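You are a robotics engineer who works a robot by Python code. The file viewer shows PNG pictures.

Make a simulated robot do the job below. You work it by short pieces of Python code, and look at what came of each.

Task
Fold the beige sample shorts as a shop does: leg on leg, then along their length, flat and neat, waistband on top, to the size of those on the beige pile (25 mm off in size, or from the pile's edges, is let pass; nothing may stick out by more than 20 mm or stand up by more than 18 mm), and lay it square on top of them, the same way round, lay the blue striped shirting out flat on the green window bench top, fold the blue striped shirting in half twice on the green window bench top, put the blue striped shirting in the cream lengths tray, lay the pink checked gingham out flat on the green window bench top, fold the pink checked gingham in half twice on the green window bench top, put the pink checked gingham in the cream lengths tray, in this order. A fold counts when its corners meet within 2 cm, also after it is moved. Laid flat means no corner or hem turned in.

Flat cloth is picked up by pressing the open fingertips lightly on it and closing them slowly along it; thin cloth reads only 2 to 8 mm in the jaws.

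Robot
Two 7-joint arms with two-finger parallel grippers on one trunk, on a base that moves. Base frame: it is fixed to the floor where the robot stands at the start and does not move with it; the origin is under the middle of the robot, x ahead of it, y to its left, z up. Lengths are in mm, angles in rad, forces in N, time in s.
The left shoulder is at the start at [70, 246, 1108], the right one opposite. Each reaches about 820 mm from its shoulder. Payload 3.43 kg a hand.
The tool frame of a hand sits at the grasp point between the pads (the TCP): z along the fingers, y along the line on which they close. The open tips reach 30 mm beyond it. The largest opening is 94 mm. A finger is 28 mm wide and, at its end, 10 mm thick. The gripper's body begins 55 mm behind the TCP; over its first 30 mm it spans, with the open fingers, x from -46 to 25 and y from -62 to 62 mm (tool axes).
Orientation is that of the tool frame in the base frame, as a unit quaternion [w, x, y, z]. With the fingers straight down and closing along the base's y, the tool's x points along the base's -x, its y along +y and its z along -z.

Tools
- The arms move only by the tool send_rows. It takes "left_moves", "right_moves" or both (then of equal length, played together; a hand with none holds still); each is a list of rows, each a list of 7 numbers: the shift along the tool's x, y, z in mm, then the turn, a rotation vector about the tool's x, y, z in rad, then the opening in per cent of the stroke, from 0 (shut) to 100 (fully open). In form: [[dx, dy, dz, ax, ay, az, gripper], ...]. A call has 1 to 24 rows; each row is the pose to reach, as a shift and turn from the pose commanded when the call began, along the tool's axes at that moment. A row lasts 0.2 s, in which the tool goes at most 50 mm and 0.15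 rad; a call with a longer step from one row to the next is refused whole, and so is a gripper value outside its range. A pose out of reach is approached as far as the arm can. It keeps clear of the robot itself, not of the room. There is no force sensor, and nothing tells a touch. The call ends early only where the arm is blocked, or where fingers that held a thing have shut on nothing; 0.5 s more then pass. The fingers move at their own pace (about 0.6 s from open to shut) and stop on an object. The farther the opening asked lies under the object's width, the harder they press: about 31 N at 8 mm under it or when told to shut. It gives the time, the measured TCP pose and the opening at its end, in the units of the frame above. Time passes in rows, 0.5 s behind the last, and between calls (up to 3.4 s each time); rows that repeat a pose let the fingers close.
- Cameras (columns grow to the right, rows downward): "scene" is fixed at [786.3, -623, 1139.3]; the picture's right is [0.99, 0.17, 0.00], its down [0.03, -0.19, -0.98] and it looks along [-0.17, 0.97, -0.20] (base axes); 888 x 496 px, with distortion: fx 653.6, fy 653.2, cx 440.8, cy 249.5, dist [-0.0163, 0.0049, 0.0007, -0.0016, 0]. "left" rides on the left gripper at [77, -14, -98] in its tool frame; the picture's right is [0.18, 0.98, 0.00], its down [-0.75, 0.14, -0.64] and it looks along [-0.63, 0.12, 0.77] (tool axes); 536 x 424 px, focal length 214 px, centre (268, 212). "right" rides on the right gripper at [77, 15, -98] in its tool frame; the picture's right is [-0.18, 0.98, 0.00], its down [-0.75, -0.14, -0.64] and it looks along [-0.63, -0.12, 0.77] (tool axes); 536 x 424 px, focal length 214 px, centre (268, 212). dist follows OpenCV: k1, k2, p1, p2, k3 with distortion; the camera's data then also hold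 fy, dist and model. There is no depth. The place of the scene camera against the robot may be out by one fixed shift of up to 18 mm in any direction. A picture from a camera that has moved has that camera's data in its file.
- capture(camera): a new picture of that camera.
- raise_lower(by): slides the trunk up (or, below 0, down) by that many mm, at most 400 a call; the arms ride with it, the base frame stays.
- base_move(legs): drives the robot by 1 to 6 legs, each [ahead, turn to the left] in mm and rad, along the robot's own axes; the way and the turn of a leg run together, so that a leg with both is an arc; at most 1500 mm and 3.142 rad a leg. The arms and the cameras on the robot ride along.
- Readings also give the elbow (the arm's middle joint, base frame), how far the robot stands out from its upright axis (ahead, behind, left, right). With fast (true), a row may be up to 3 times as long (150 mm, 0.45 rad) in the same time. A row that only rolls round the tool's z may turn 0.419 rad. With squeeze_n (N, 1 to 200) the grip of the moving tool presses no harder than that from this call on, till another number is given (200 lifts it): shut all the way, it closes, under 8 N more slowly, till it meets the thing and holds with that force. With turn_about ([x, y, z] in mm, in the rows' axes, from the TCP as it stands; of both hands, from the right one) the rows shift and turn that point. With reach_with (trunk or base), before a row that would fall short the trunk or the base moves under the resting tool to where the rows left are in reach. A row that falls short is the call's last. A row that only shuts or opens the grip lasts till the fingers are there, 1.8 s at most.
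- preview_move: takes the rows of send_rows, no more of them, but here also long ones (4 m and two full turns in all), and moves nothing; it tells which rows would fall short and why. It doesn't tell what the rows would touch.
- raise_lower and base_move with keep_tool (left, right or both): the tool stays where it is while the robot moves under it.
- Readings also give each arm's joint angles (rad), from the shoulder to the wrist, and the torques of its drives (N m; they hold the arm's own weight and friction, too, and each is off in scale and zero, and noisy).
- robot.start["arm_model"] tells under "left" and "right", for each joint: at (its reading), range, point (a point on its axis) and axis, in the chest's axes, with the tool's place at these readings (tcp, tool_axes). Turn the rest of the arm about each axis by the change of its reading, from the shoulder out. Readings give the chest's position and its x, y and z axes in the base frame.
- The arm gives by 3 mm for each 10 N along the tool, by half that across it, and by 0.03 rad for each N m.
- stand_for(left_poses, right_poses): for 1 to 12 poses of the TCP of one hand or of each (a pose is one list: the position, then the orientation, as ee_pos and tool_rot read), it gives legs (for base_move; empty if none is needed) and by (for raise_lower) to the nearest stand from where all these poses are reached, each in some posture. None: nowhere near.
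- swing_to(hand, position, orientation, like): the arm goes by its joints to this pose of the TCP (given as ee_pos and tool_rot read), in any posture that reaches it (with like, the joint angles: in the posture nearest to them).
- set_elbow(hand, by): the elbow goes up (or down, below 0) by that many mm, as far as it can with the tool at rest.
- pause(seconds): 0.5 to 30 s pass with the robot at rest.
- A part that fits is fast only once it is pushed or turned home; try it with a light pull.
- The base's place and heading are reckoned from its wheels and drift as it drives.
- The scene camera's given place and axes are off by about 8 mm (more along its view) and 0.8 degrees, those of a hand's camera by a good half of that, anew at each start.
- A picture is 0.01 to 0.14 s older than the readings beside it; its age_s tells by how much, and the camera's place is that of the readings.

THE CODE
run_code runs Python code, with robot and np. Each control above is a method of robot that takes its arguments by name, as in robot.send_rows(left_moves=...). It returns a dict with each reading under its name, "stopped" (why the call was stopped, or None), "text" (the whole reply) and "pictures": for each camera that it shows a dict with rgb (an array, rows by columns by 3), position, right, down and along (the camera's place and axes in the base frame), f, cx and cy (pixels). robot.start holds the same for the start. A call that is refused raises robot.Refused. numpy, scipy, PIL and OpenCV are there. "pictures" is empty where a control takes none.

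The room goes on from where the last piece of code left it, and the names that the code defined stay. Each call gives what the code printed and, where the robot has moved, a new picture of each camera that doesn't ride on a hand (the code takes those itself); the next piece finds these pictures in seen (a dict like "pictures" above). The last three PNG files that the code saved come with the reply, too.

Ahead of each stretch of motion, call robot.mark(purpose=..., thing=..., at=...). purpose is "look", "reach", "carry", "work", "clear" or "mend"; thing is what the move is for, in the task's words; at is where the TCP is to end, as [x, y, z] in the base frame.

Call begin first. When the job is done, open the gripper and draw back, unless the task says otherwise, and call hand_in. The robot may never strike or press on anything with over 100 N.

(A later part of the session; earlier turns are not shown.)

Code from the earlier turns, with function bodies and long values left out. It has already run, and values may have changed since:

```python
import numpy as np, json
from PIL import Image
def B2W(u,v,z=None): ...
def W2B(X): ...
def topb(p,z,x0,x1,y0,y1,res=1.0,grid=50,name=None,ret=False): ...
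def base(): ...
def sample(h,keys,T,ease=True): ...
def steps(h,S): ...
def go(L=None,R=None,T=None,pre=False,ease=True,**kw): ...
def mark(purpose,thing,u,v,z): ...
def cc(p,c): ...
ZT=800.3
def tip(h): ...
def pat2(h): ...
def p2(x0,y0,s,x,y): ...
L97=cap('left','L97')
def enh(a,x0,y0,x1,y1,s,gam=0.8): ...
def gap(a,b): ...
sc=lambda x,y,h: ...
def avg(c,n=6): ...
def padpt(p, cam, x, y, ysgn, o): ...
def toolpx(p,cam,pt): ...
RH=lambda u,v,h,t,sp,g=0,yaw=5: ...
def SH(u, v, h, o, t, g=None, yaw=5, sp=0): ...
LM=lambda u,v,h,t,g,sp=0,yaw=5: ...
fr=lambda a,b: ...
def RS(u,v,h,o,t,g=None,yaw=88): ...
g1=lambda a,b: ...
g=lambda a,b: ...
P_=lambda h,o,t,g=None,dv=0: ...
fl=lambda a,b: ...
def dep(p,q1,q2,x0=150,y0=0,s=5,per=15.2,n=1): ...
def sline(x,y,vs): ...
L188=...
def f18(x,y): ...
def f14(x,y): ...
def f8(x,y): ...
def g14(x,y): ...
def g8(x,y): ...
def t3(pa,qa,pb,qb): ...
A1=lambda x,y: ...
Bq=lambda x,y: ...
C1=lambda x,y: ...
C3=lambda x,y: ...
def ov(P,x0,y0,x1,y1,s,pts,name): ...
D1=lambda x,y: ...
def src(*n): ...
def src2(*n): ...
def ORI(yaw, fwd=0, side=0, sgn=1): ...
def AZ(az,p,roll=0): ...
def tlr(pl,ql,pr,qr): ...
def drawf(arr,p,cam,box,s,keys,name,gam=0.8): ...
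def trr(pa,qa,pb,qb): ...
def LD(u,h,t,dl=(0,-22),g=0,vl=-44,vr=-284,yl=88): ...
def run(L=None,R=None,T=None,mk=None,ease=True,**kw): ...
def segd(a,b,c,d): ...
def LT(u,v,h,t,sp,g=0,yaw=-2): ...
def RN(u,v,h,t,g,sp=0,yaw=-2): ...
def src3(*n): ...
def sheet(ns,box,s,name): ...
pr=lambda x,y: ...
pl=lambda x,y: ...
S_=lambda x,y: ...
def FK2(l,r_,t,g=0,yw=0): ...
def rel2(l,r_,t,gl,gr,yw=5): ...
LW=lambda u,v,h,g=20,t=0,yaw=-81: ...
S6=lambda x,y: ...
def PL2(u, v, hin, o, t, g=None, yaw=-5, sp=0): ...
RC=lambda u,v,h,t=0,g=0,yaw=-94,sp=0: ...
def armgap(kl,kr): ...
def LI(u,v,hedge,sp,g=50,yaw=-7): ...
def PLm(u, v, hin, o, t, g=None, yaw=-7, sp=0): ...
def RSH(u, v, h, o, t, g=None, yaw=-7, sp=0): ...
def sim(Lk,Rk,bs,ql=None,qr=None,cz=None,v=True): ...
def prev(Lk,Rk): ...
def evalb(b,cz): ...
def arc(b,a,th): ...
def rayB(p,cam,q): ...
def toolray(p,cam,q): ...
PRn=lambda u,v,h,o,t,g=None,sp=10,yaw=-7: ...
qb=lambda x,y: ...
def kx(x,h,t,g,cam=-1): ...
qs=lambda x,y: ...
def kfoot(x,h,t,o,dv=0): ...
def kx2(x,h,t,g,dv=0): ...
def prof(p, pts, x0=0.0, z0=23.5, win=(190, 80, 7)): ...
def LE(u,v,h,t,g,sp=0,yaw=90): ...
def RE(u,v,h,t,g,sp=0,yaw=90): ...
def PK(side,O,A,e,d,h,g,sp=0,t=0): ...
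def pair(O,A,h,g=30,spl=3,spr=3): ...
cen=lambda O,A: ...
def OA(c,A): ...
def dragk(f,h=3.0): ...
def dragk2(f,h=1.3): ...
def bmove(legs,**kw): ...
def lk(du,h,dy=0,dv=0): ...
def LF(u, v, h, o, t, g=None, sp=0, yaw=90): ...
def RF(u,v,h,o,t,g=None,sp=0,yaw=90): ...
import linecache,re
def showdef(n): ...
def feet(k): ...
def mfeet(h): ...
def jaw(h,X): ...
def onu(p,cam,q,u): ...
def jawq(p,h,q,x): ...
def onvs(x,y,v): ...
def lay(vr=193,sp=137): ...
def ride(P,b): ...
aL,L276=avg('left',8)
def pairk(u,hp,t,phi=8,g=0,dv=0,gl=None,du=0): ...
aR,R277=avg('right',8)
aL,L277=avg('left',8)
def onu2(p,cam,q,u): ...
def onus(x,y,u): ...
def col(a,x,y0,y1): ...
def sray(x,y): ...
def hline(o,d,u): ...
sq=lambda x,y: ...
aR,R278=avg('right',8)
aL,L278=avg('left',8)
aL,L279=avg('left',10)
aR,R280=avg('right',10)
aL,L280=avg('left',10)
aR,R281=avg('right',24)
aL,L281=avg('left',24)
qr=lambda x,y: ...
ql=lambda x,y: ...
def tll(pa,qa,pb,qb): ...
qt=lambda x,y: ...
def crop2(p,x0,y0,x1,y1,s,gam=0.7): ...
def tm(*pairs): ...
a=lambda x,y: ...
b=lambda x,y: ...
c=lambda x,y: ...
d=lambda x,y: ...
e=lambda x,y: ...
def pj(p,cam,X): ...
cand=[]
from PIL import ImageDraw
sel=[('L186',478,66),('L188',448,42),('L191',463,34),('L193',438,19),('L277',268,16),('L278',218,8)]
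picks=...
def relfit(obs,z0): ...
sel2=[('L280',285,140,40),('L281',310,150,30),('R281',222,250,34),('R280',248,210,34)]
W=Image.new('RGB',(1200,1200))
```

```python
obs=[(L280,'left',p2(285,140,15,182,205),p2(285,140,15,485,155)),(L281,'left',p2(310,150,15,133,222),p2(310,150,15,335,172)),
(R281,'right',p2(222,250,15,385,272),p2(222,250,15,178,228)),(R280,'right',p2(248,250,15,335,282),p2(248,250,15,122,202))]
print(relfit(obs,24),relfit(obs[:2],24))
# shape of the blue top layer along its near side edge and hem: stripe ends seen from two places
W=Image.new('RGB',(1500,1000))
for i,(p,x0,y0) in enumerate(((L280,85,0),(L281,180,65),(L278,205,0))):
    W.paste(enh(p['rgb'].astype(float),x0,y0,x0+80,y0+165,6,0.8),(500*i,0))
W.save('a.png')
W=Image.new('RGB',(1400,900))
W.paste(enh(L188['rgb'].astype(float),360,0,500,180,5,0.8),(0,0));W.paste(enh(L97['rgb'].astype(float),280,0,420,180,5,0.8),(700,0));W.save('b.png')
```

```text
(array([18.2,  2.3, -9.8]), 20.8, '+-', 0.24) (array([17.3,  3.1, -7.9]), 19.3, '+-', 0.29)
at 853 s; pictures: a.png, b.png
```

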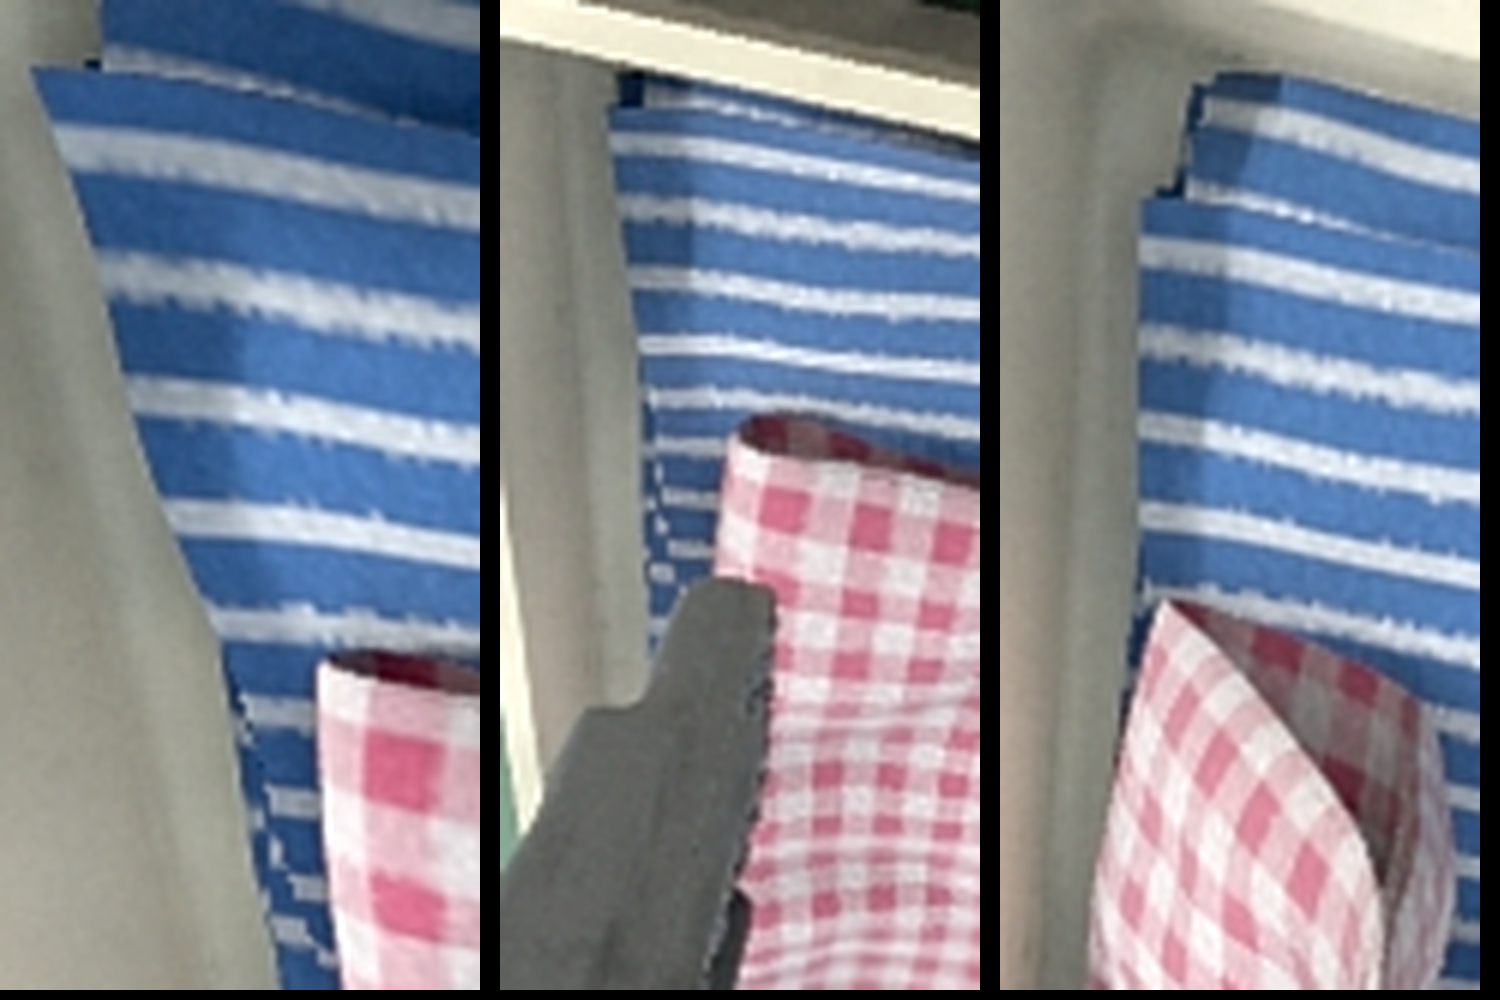

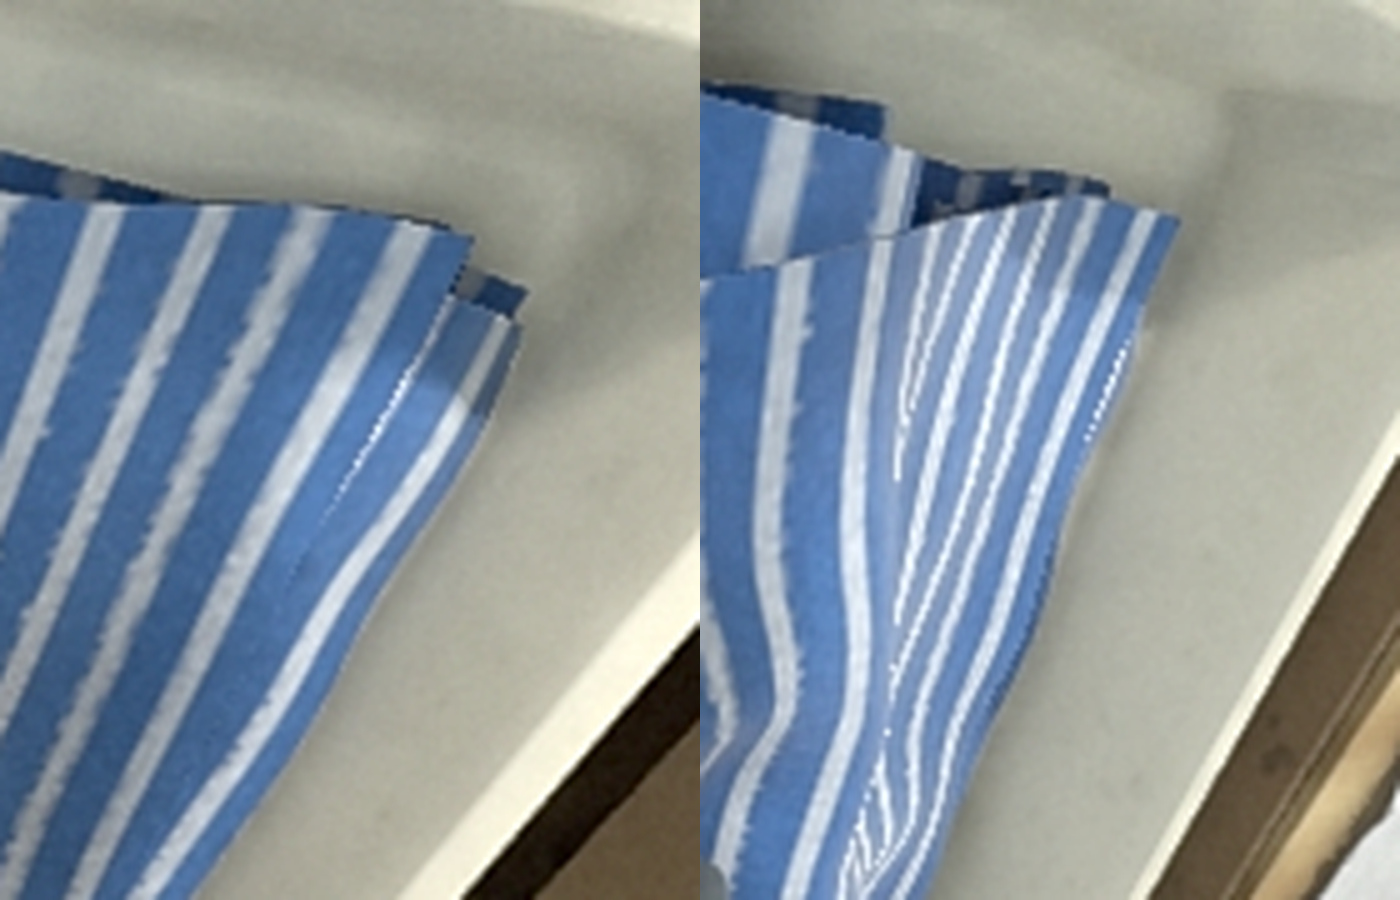

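```python
import cv2
from scipy.ndimage import uniform_filter, map_coordinates, gaussian_filter
def gmask(cam,o):
    m=np.ones((424,536),np.uint8)
    if cam=='left':
        P=[[(214,158),(228,158),(228,225),(218,256),(156,244),(188,180),(200,178)],[(303,174),(322,176),(338,203),(366,268),(298,268),(298,205)],[(128,242),(396,272),(440,424),(0,424)]]
    else:
        P=[[(205,166),(222,166),(232,200),(224,278),(134,282),(180,195)],[(309,147),(330,147),(355,172),(410,255),(326,262),(310,200)],[(90,286),(450,244),(536,330),(536,424),(0,424)]]
    for q in P: cv2.fillPoly(m,[np.array(q,np.int32)],0)
    return m
def warp(p,cam,U,V,Z,img,m):
    q=cc(p,cam);C=W2B(q['position']);ax=[W2B(q[k]) for k in('right','down','along')]
    D=np.stack([U-C[0],V-C[1],Z+ZT-C[2]],-1);z=D@ax[2];x=q['cx']+q['f']*(D@ax[0])/z-.5;y=q['cy']+q['f']*(D@ax[1])/z-.5
    return map_coordinates(img,[y,x],order=1,cval=0),map_coordinates(m.astype(float),[y,x],order=0,cval=0)
def hmap(views,u0,u1,v0,v1,z0=0,z1=60,win=17):
    U,V=np.meshgrid(np.arange(u0,u1,1.),np.arange(v0,v1,1.),indexing='ij');zs=np.arange(z0,z1,1.);S=[]
    ims=[gaussian_filter(p['rgb'][...,1].astype(float),0.6) for p,_,_ in views]
    for z in zs:
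        Wp=[warp(p,c,U,V,z+0*U,im,m) for (p,c,m),im in zip(views,ims)];s=0;n=0
        for i in range(len(Wp)):
            for j in range(i):
                if np.linalg.norm(np.array(views[i][0]['position'])-views[j][0]['position'])<40: continue
                a,b=Wp[i][0],Wp[j][0];ok=uniform_filter(Wp[i][1]*Wp[j][1],win)>0.95;f=lambda x:uniform_filter(x,win)
                ncc=(f(a*b)-f(a)*f(b))/np.sqrt(np.maximum(f(a*a)-f(a)**2,1)*np.maximum(f(b*b)-f(b)**2,1));s=s+ok*ncc;n=n+ok
        S.append(np.where(n>0,s/(n+0.3),-1))
    S=np.array(S);return U,V,zs[S.argmax(0)],S.max(0)
mL,mR=gmask('left',55),gmask('right',55)
U,V,Hh,Q=hmap([(L280,'left',mL),(L281,'left',mL),(R280,'right',mR),(R281,'right',mR)],945,1140,165,425)
vs=list(range(185,416,15));print('     ',*['%4d'%v for v in vs])
for u in range(1130,950,-10): print('%5d'%u,*[('%4d'%Hh[u-945,v-165] if Q[u-945,v-165]>0.55 else '   .') for v in vs])
```

```text
185  200  215  230  245  260  275  290  305  320  335  350  365  380  395  410
 1130    .    .    .    .    .    .    .    .    .    .    .   20   15   14   13   14
 1120    .    .    .    .    .    .    .    .    .    .    .   20   16   15   13    .
 1110    .    .    8    .    .    .    8    .    .    .    .   21   14   13   11    .
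 1100    .   19    7   14   15   16    .    .   21   19   19    .   13   12   10    .
 1090    .    .   13   12   13    6    6   17   20   21   22   27   12   10    9    .
 1080    .   11   13   12   13   13   14   15   20   21   22   27   12    9    9   35
 1070   11   11   12   12   13   12   13   14   19   20   22   26   12    8    9   35
 1060   11   11   10   12   12   11   12   13   17   19   21   25   12   10   10    .
 1050   11   11   11    2   13    2   11   13   16   17   22   21   12   11   11    .
 1040    .   12    1    2    3    3   13   14   16    .   24   23   12   10   10   37
 1030    .   13    2   13    5    4   14   14    .    .   27   23    9    8    9   58
 1020    .   14    5    .    .    .    .    .    .    .   28   23    9    8   38    .
 1010    .   14    8    .    .    .    .    .    .   28   29   27    9    9   38    .
 1000    .   16   21    .    .    .    .    .   27   29   29   27   10   10   39    .
  990   23   24   27    .    .    .    .    .    .    .    .   28   11   12   40    .
  980   45   25   28   27    .    .    .    .    .    .    .   24   11   12   10    .
  970   49   23   25   26   26   21   20    .    .    .    .    .   12   12   11    .
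  960   51   56   52   56   57   57   58    .    .    .   12   10   13   13   12    .
at 853 s; pictures: none, as the robot has not moved
```

```python
def m0(cam):
    m=np.ones((424,536),np.uint8)
    P=[[(240,160),(292,165),(312,265),(218,255)],[(128,242),(396,272),(440,424),(0,424)]] if cam=='left' else [[(238,158),(290,152),(322,262),(208,278)],[(90,286),(450,244),(536,330),(536,424),(0,424)]]
    for q in P: cv2.fillPoly(m,[np.array(q,np.int32)],0)
    return m
def nopink(p,m):
    r_=p['rgb'].astype(float);k=(r_[...,0]>r_[...,1]*1.12)&(r_[...,2]>r_[...,1]*1.0);k=cv2.dilate(cv2.morphologyEx(k.astype(np.uint8),cv2.MORPH_CLOSE,np.ones((9,9))),np.ones((3,3)));return m*(1-k)
vw=[(p,c,nopink(p,m0(c))) for p,c in((L276,'left'),(L277,'left'),(R277,'right'),(L278,'left'),(R278,'right'))]
U,V,H2,Q2=hmap(vw,945,1140,270,425,0,45,13)
vs=list(range(285,420,10));print('     ',*['%4d'%v for v in vs])
for u in range(1130,950,-10): print('%5d'%u,*[('%4d'%H2[u-945,v-270] if Q2[u-945,v-270]>0.7 else '   .') for v in vs])
W=Image.new('RGB',(1500,1000))
W.paste(enh(L276['rgb'].astype(float),260,15,310,70,9,0.8),(0,0));W.paste(enh(L280['rgb'].astype(float),115,135,165,190,9,0.8),(500,0));W.paste(enh(L279['rgb'].astype(float),115,140,165,195,9,0.8),(1000,0))
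W.paste(enh(R281['rgb'].astype(float),345,175,395,230,9,0.8),(0,500));W.paste(enh(R280['rgb'].astype(float),365,195,415,250,9,0.8),(500,500));W.paste(enh(L281['rgb'].astype(float),190,130,240,185,9,0.8),(1000,500));W.save('a.png')
```

```text
285  295  305  315  325  335  345  355  365  375  385  395  405  415
 1130    .    .    .    .    .    .    .    .    .    .    .   15    7    9
 1120    .    .    .   21   22    .    .    .   19   24   23   15   15    8
 1110    .    .   30   21    .    .    .    .   32   31   31   32   14   19
 1100    .    .   30   21    .    .    .   24   16    6   21   12    3   18
 1090   16    .   29   21    .   15   13   15   15   29   20   11    2   13
 1080   12    .    .    .   23   22   13   22   13   28   19   11   10   12
 1070   19    .    .    .   22   22   13   21   19   13   11   11   11   12
 1060   20   31    .    .   21   22   13   23   16   12   11    9   13   10
 1050   17    .    .    .   20   18   24   24   18   13   12   12   13   11
 1040   18    .   27   14   14   15   18   18   12   11   11   10   12   11
 1030   16   27    .   11   11   10   13   11    9    8    8    9   11   11
 1020   20    .   22   14   11    3   10    9    7    6    6    8   12   11
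 1010   22    .   22   14   11    .    .    3    6    6    6    8   10   10
 1000    .   24   22   14   10    .    .    .    6    9    9    8    9   10
  990    .    .    .    .    .    .    .    .    6    9    8    8    9   10
  980    .    .    .    .    .    .    .    .    6    9    8    9    9   10
  970    .    .    .    .    .    .    .    .    7   12    9    9   10   10
  960    .    .    .    .    .    .    .    .    .    8   13   13   10    .
at 853 s; pictures: a.png
```

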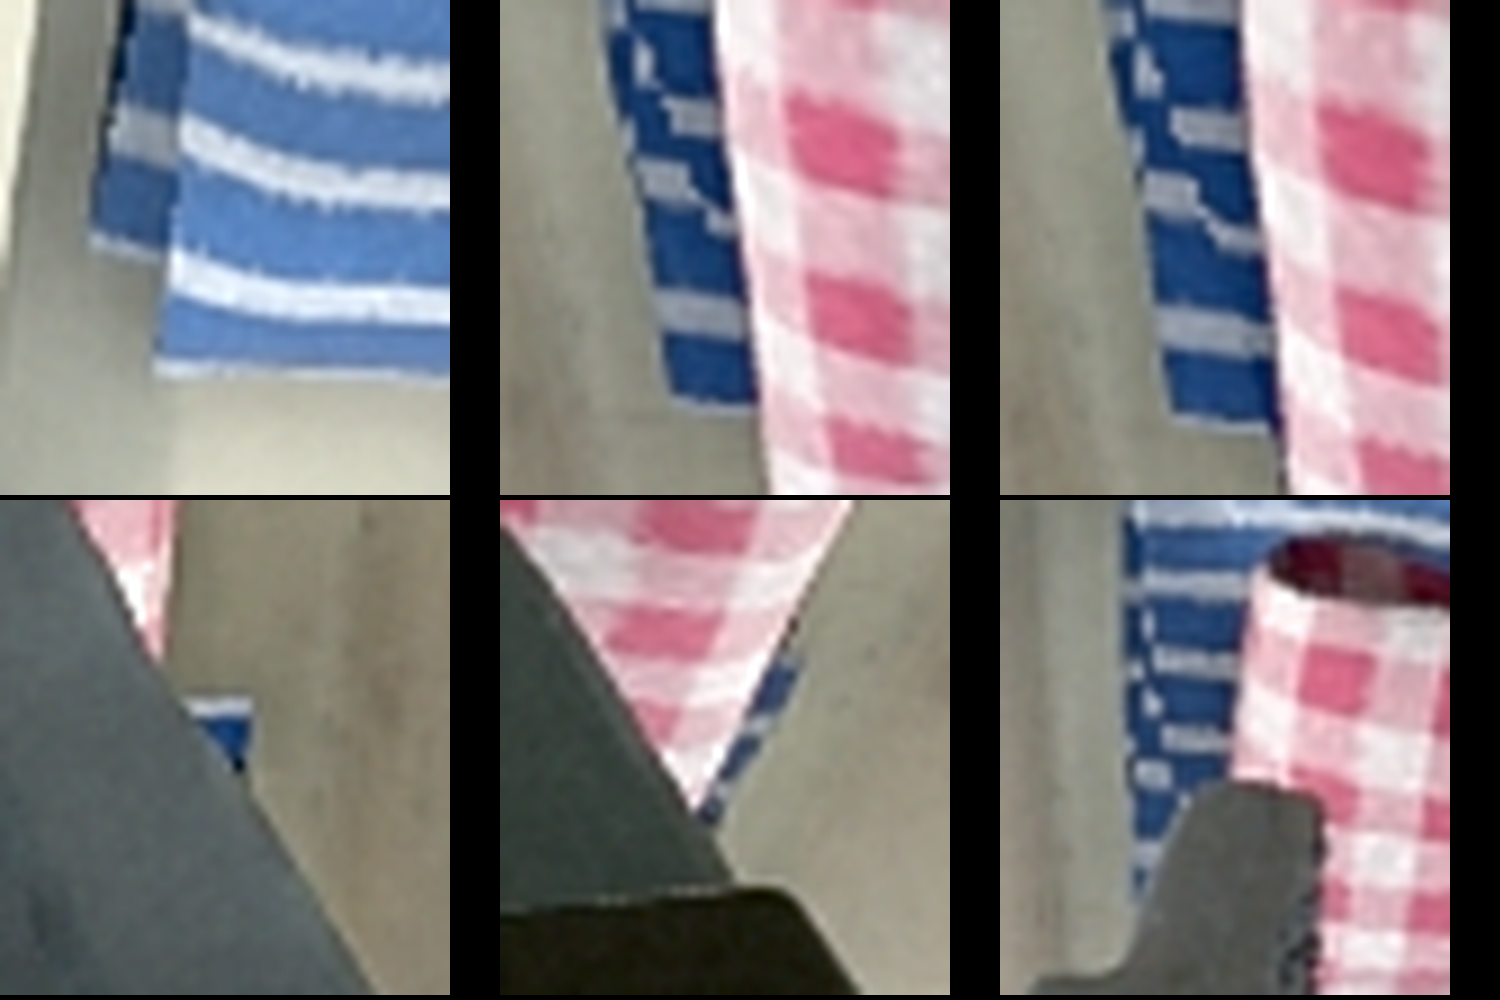

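```python
def LB(u,v,h,g=0,sp=-5,t=0,yaw=181): return LE(u,v,h,t,g,sp,yaw)
Lk=[LE(1012,388,100,0,30,2,125),LB(1001,388,62,4,-4,yaw=165),LB(1000,390,30,0)]
Rk=[RE(1020,185,112,2,56,-2,91),RE(965,105,150,6,60,4,91),RE(925,60,165,8,60,6,91)]
T=[5,5,3]
SL=sample('left',Lk,T);SR=sample('right',Rk,T);print([gap(a,b) for a,b in zip(SL,SR)])
_,_,o=sim(Lk,Rk,[base()]*3)
print(Lk[-1][1].round(2),'cam',(Lk[-1][0]+Lk[-1][1]@[77,-14,-98]-[0,0,ZT]).round())
def runb(thing,L=None,R=None,T=None,mk='mend',ease=True,**kw):
    for h,k in(('left',L),('right',R)):
        if k:
            s=steps(h,sample(h,k,T,ease))
            if s[1]>0.149 or s[0]>49: print('too fast',h,s);return None
    r=go(L=L,R=R,T=T,pre=True,ease=ease)
    if 'short' in r['text']: return None
    mark(mk,thing,*(L or R)[-1][0]);return go(L=L,R=R,T=T,ease=ease,**kw)
print(steps('left',SL),steps('right',SR))
```

```text
[63, 71, 80, 90, 99, 109, 121, 136, 156, 180, 206, 231, 248]
b [469.  50.  13.] gap 99 arm 202 L [ 2.02  0.51  0.9   1.29 -0.6  -1.5  -0.19] 0 R [ 1.7   0.13  1.47  1.15 -0.85 -1.91  0.27] 0
b [469.  50.  13.] gap 180 arm 294 L [ 2.03  0.38  0.71  1.25 -0.48 -1.44  0.44] 0 R [ 1.78  0.56  1.52  1.77 -0.9  -1.83  0.43] 0
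b [469.  50.  13.] gap 248 arm 352 L [ 1.98  0.35  0.65  1.21 -0.44 -1.37  0.65] 0 R [ 1.83  0.76  1.54  2.05 -0.9  -1.82  0.5 ] 0
[[-1.   -0.02 -0.09]
 [-0.02  1.   -0.  ]
 [ 0.09 -0.   -1.  ]] cam [935. 375. 164.]
(np.float64(12.530023174647669), 0.15116693603539488) (np.float64(23.984282021052117), 0.02690961226251357)
at 853 s; pictures: none, as the robot has not moved
```

```python
r=runb('blue striped shirting',L=Lk,R=Rk,T=[6,6,3])
print(tip('left'),tip('right'))
aL,L282=avg('left',14);aR,R282=avg('right',6)
enh(aL,0,0,536,300,2).save('a.png');enh(aR,0,0,536,300,2).save('b.png')
q,_,_=pj(L282,'left',(955,412,ZT+8));print(q)
x0=int(q[0])-35;y0=max(int(q[1])-25,0);print(x0,y0);enh(aL,x0,y0,x0+70,y0+70,14).save('c.png')
```

```text
rows 15 {'left': [12.712, 0.123], 'right': [24.365, 0.022]}
every row is in reach
rows 15 {'left': [12.712, 0.123], 'right': [24.365, 0.022]}
t 856.3 stopped None base [469.2  49.9  13.4] chest z 1101.8
left [1002.2  391.   860.1] err [-0.4  0.9 -0.1] rot err [-0.   0.1 -0.1] open 0.0 q [1.96, 0.36, 0.7, 1.21, -0.48, -1.39, 0.68] elbow [ 718.  453. 1186.]
right [920.5  57.9 995. ] err [-0.4  1.1  0.2] rot err [ 0.  -0.  -0.2] open 60.8 q [1.78, 0.77, 1.59, 2.06, -0.9, -1.86, 0.52] elbow [ 852. -294. 1150.]
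[999.5 390.9  29.9] [924.6  61.1 165.2]
[306.73989199 121.36806986]
271 96
at 856 s; pictures: scene, a.png, b.png, c.png
```

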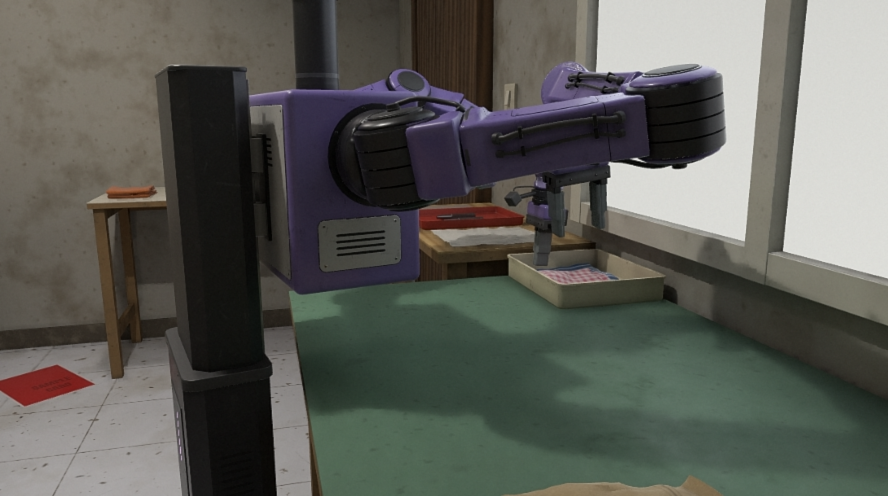

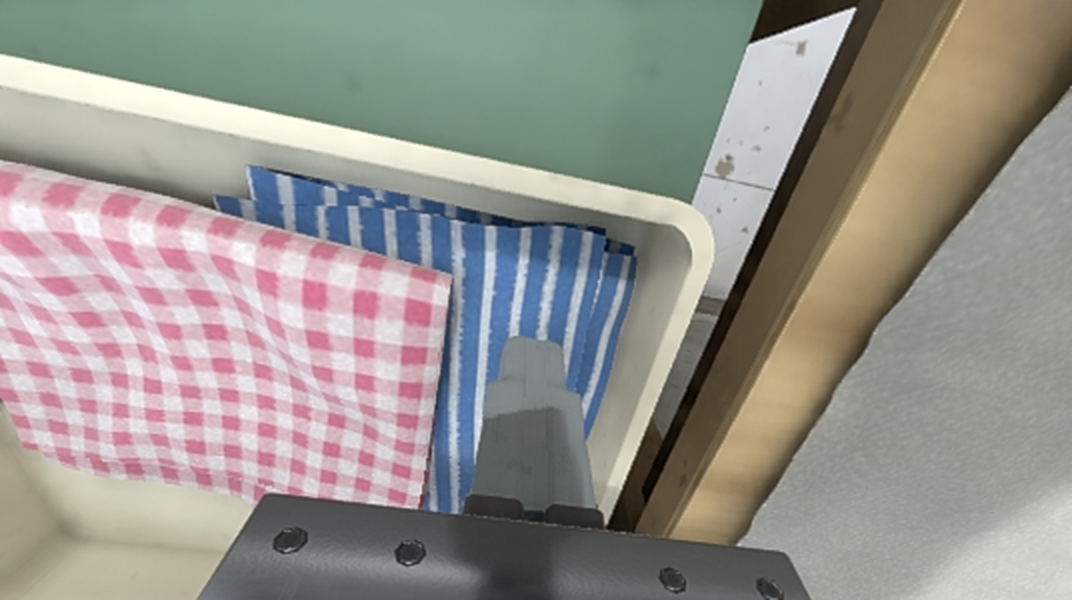

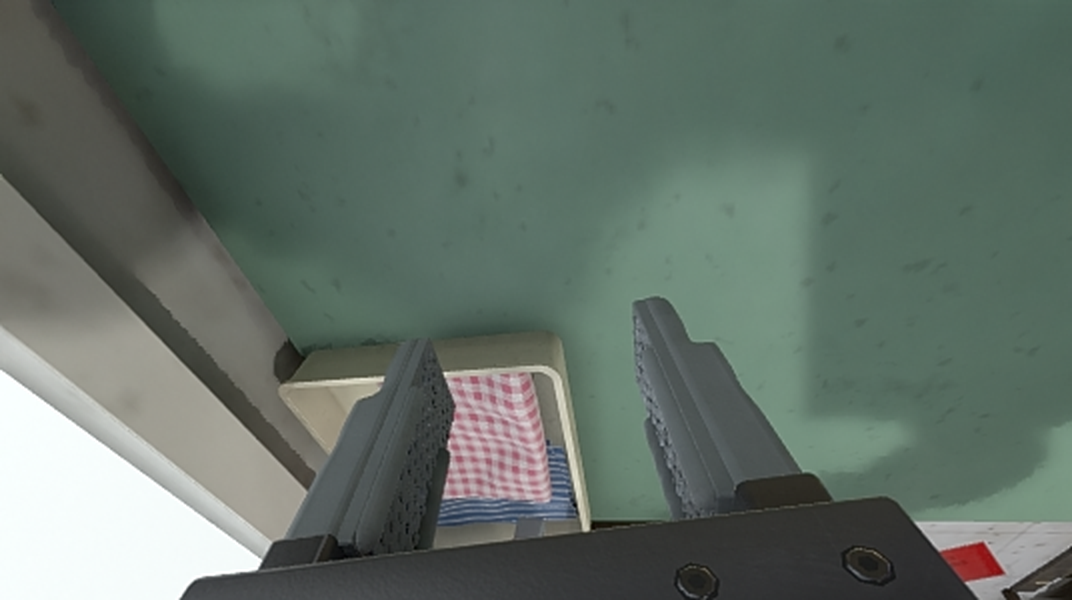

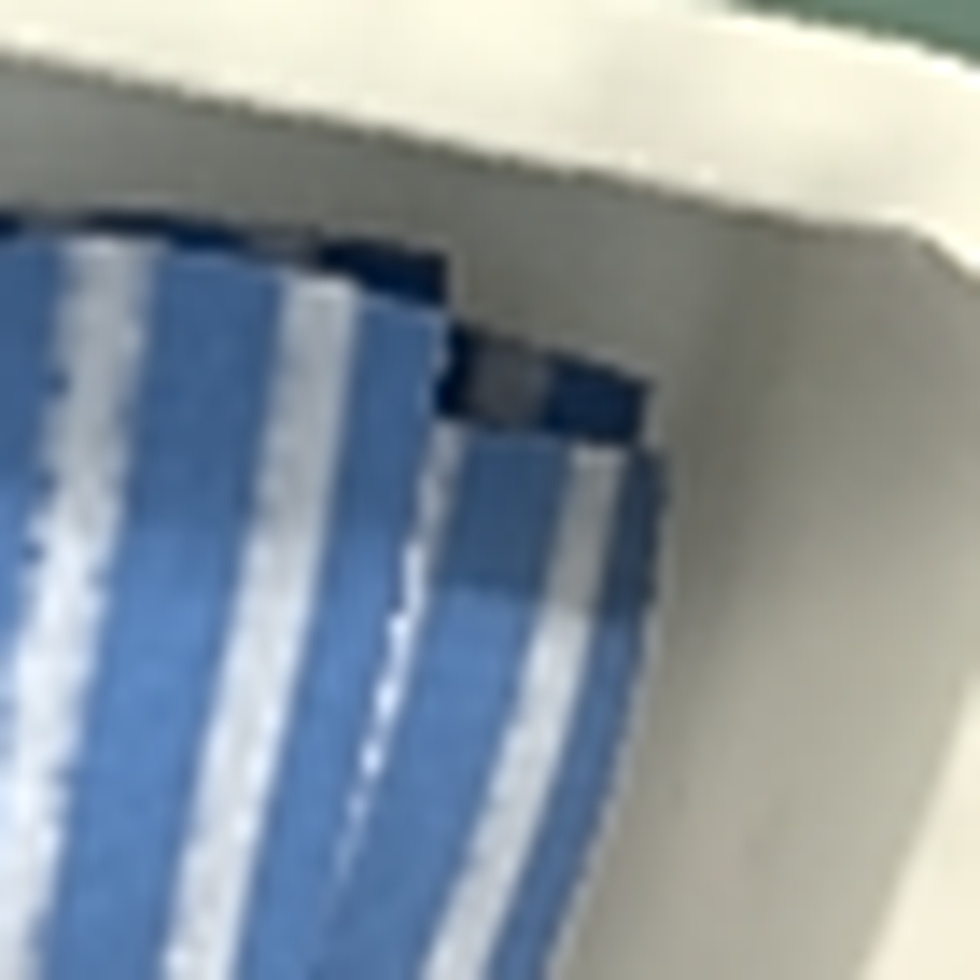

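```python
Lk=[LB(1000,389,12),LB(1000,389,7.8),LB(1000,394.5,7.6,yaw=179.3)]
r=runb('blue striped shirting',L=Lk,T=[2,2,4],ease=False)
print(tip('left'))
def lookb(name,n=12):
    a,p=avg('left',n);p=dict(p);p['rgb']=np.clip(a,0,255).astype(np.uint8);globals()[name]=p;return a,p
aL,_=lookb('L283')
L282=dict(L282)
topb(cc(L282,'left'),ZT+9,935,1065,325,440,0.14,10,'a');topb(cc(L283,'left'),ZT+9,935,1065,325,440,0.14,10,'b')
```

```text
rows 8 {'left': [9.014, 0.007]}
every row is in reach
rows 8 {'left': [9.014, 0.007]}
t 858.4 stopped None base [469.2  49.9  13.3] chest z 1101.8
left [1001.5  394.2  838.7] err [-1.1 -0.2  0.9] rot err [-0.  -0.2  0. ] open 0.0 q [1.92, 0.36, 0.68, 1.2, -0.5, -1.35, 0.63] elbow [ 721.  453. 1176.]
right [920.3  56.8 994.9] err [-0.6 -0.   0.1] rot err [-0.   0.1 -0.1] open 60.8 q [1.78, 0.77, 1.59, 2.06, -0.9, -1.86, 0.52] elbow [ 851. -295. 1150.]
[999.  394.2   8.5]
at 858 s; pictures: scene, a.png, b.png
```

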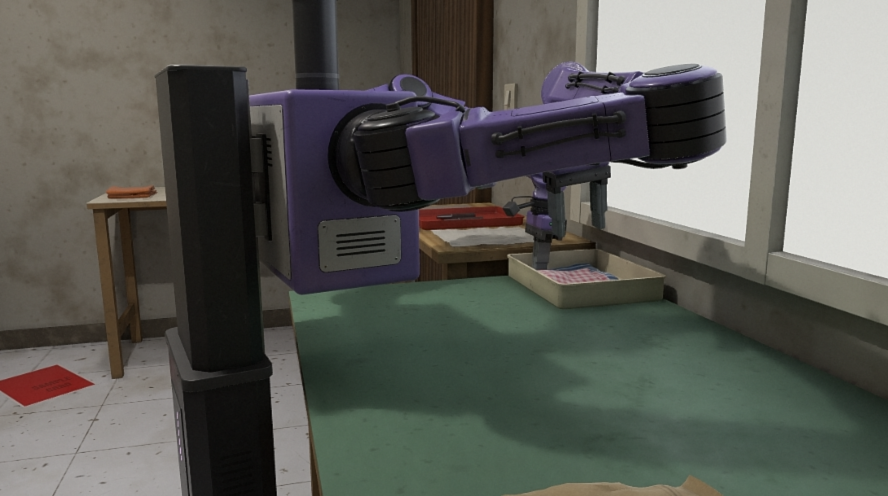

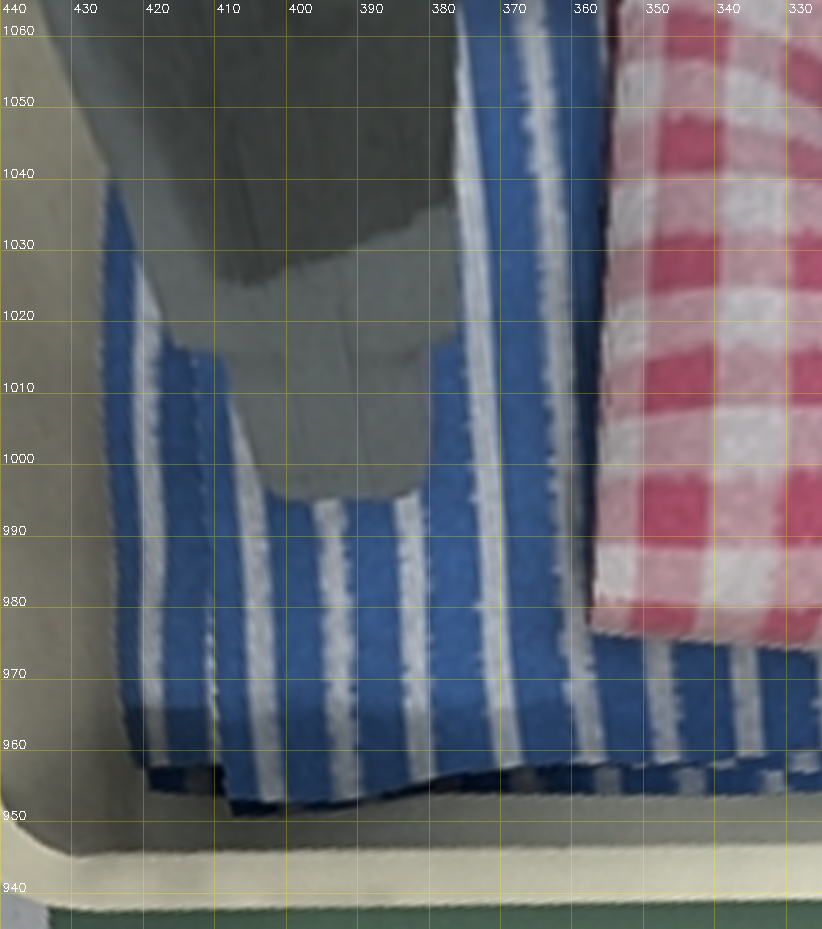

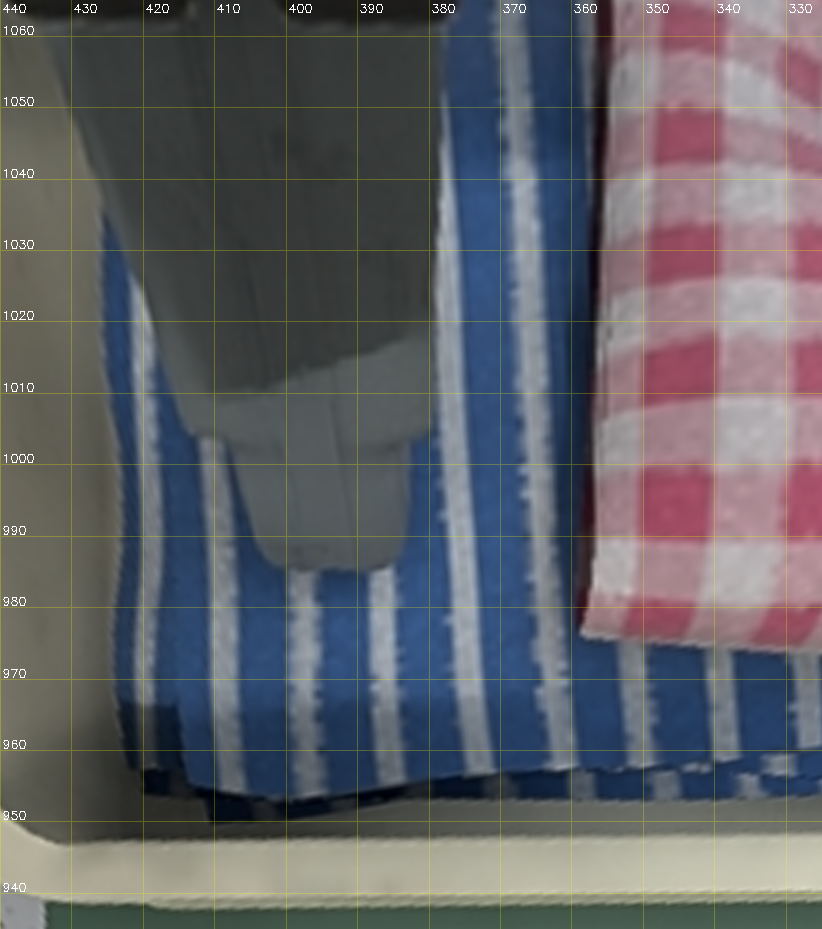

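```python
aL,_=lookb('L283',24);aR,R283=avg('right',24)
W=Image.new('RGB',(1600,1000))
W.paste(enh(L282['rgb'].astype(float),255,100,335,200,10,0.6),(0,0));W.paste(enh(aL,255,105,335,205,10,0.6),(800,0));W.save('a.png')
W=Image.new('RGB',(1600,800))
W.paste(enh(R282['rgb'].astype(float),255,232,305,272,16,0.7),(0,0));W.paste(enh(aR,255,232,305,272,16,0.7),(800,0));W.save('b.png')
```

```text
at 858 s; pictures: a.png, b.png
```

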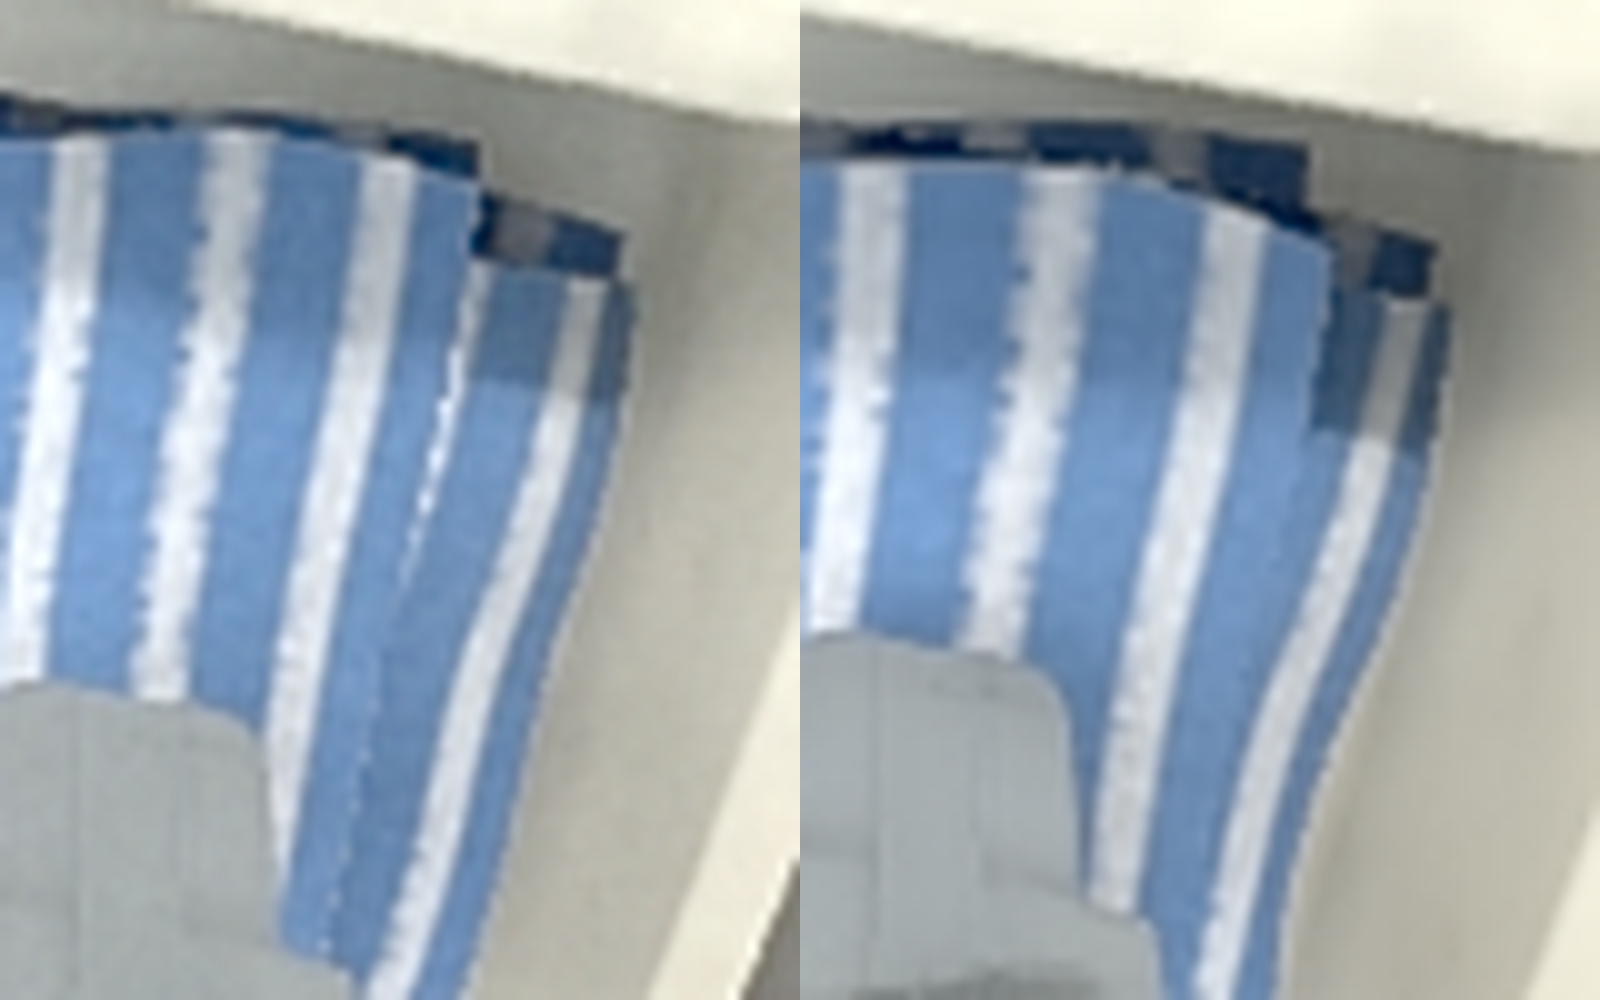

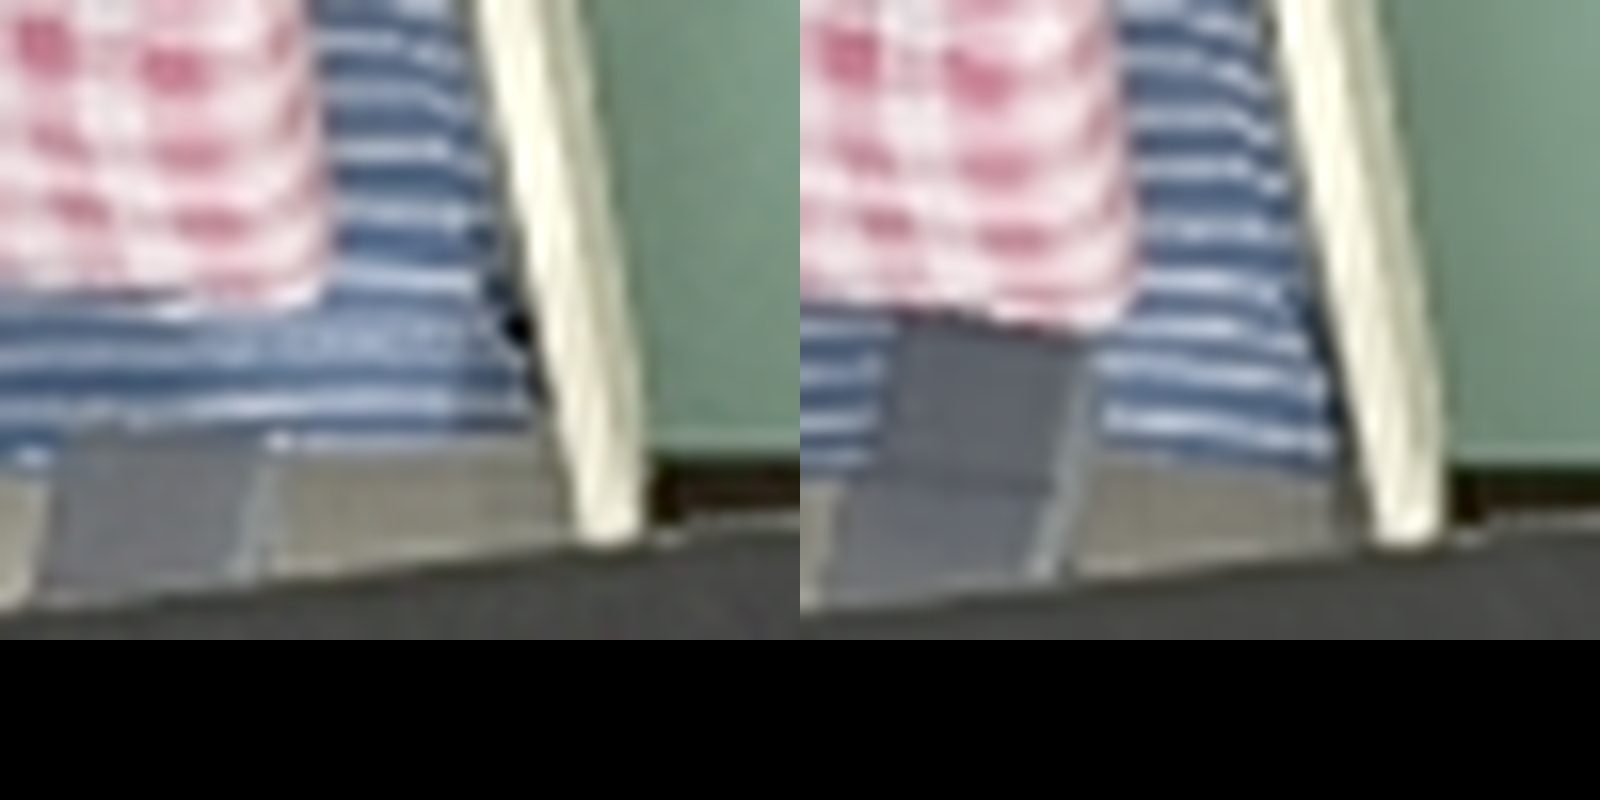

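```python
r=runb('blue striped shirting',L=[LB(1000,401.5,7.5,yaw=177.2)],T=[5],ease=False)
print(tip('left'))
aL,_=lookb('L284',20);aR,R284=avg('right',20)
topb(cc(L284,'left'),ZT+9,935,1065,325,440,0.14,10,'a')
W=Image.new('RGB',(1600,1000));W.paste(enh(aL,245,105,325,205,10,0.6),(0,0));W.paste(enh(aR,255,232,305,272,16,0.7),(800,0));W.save('b.png')
topb(cc(L284,'left'),ZT+12,935,1135,170,440,0.25,10,'c')
```

```text
rows 5 {'left': [1.381, 0.007]}
every row is in reach
rows 5 {'left': [1.381, 0.007]}
t 859.7 stopped None base [469.2  49.9  13.4] chest z 1101.8
left [1001.6  401.8  838.7] err [-1.   0.4  1. ] rot err [-0.2 -0.3  0.1] open 0.0 q [1.92, 0.37, 0.69, 1.19, -0.51, -1.35, 0.58] elbow [ 720.  456. 1174.]
right [920.3  56.9 994.9] err [-0.6  0.1  0.1] rot err [-0.   0.1 -0.1] open 60.8 q [1.78, 0.77, 1.59, 2.06, -0.9, -1.86, 0.52] elbow [ 851. -295. 1150.]
[999.2 401.8   8.5]
at 860 s; pictures: scene, a.png, b.png, c.png
```

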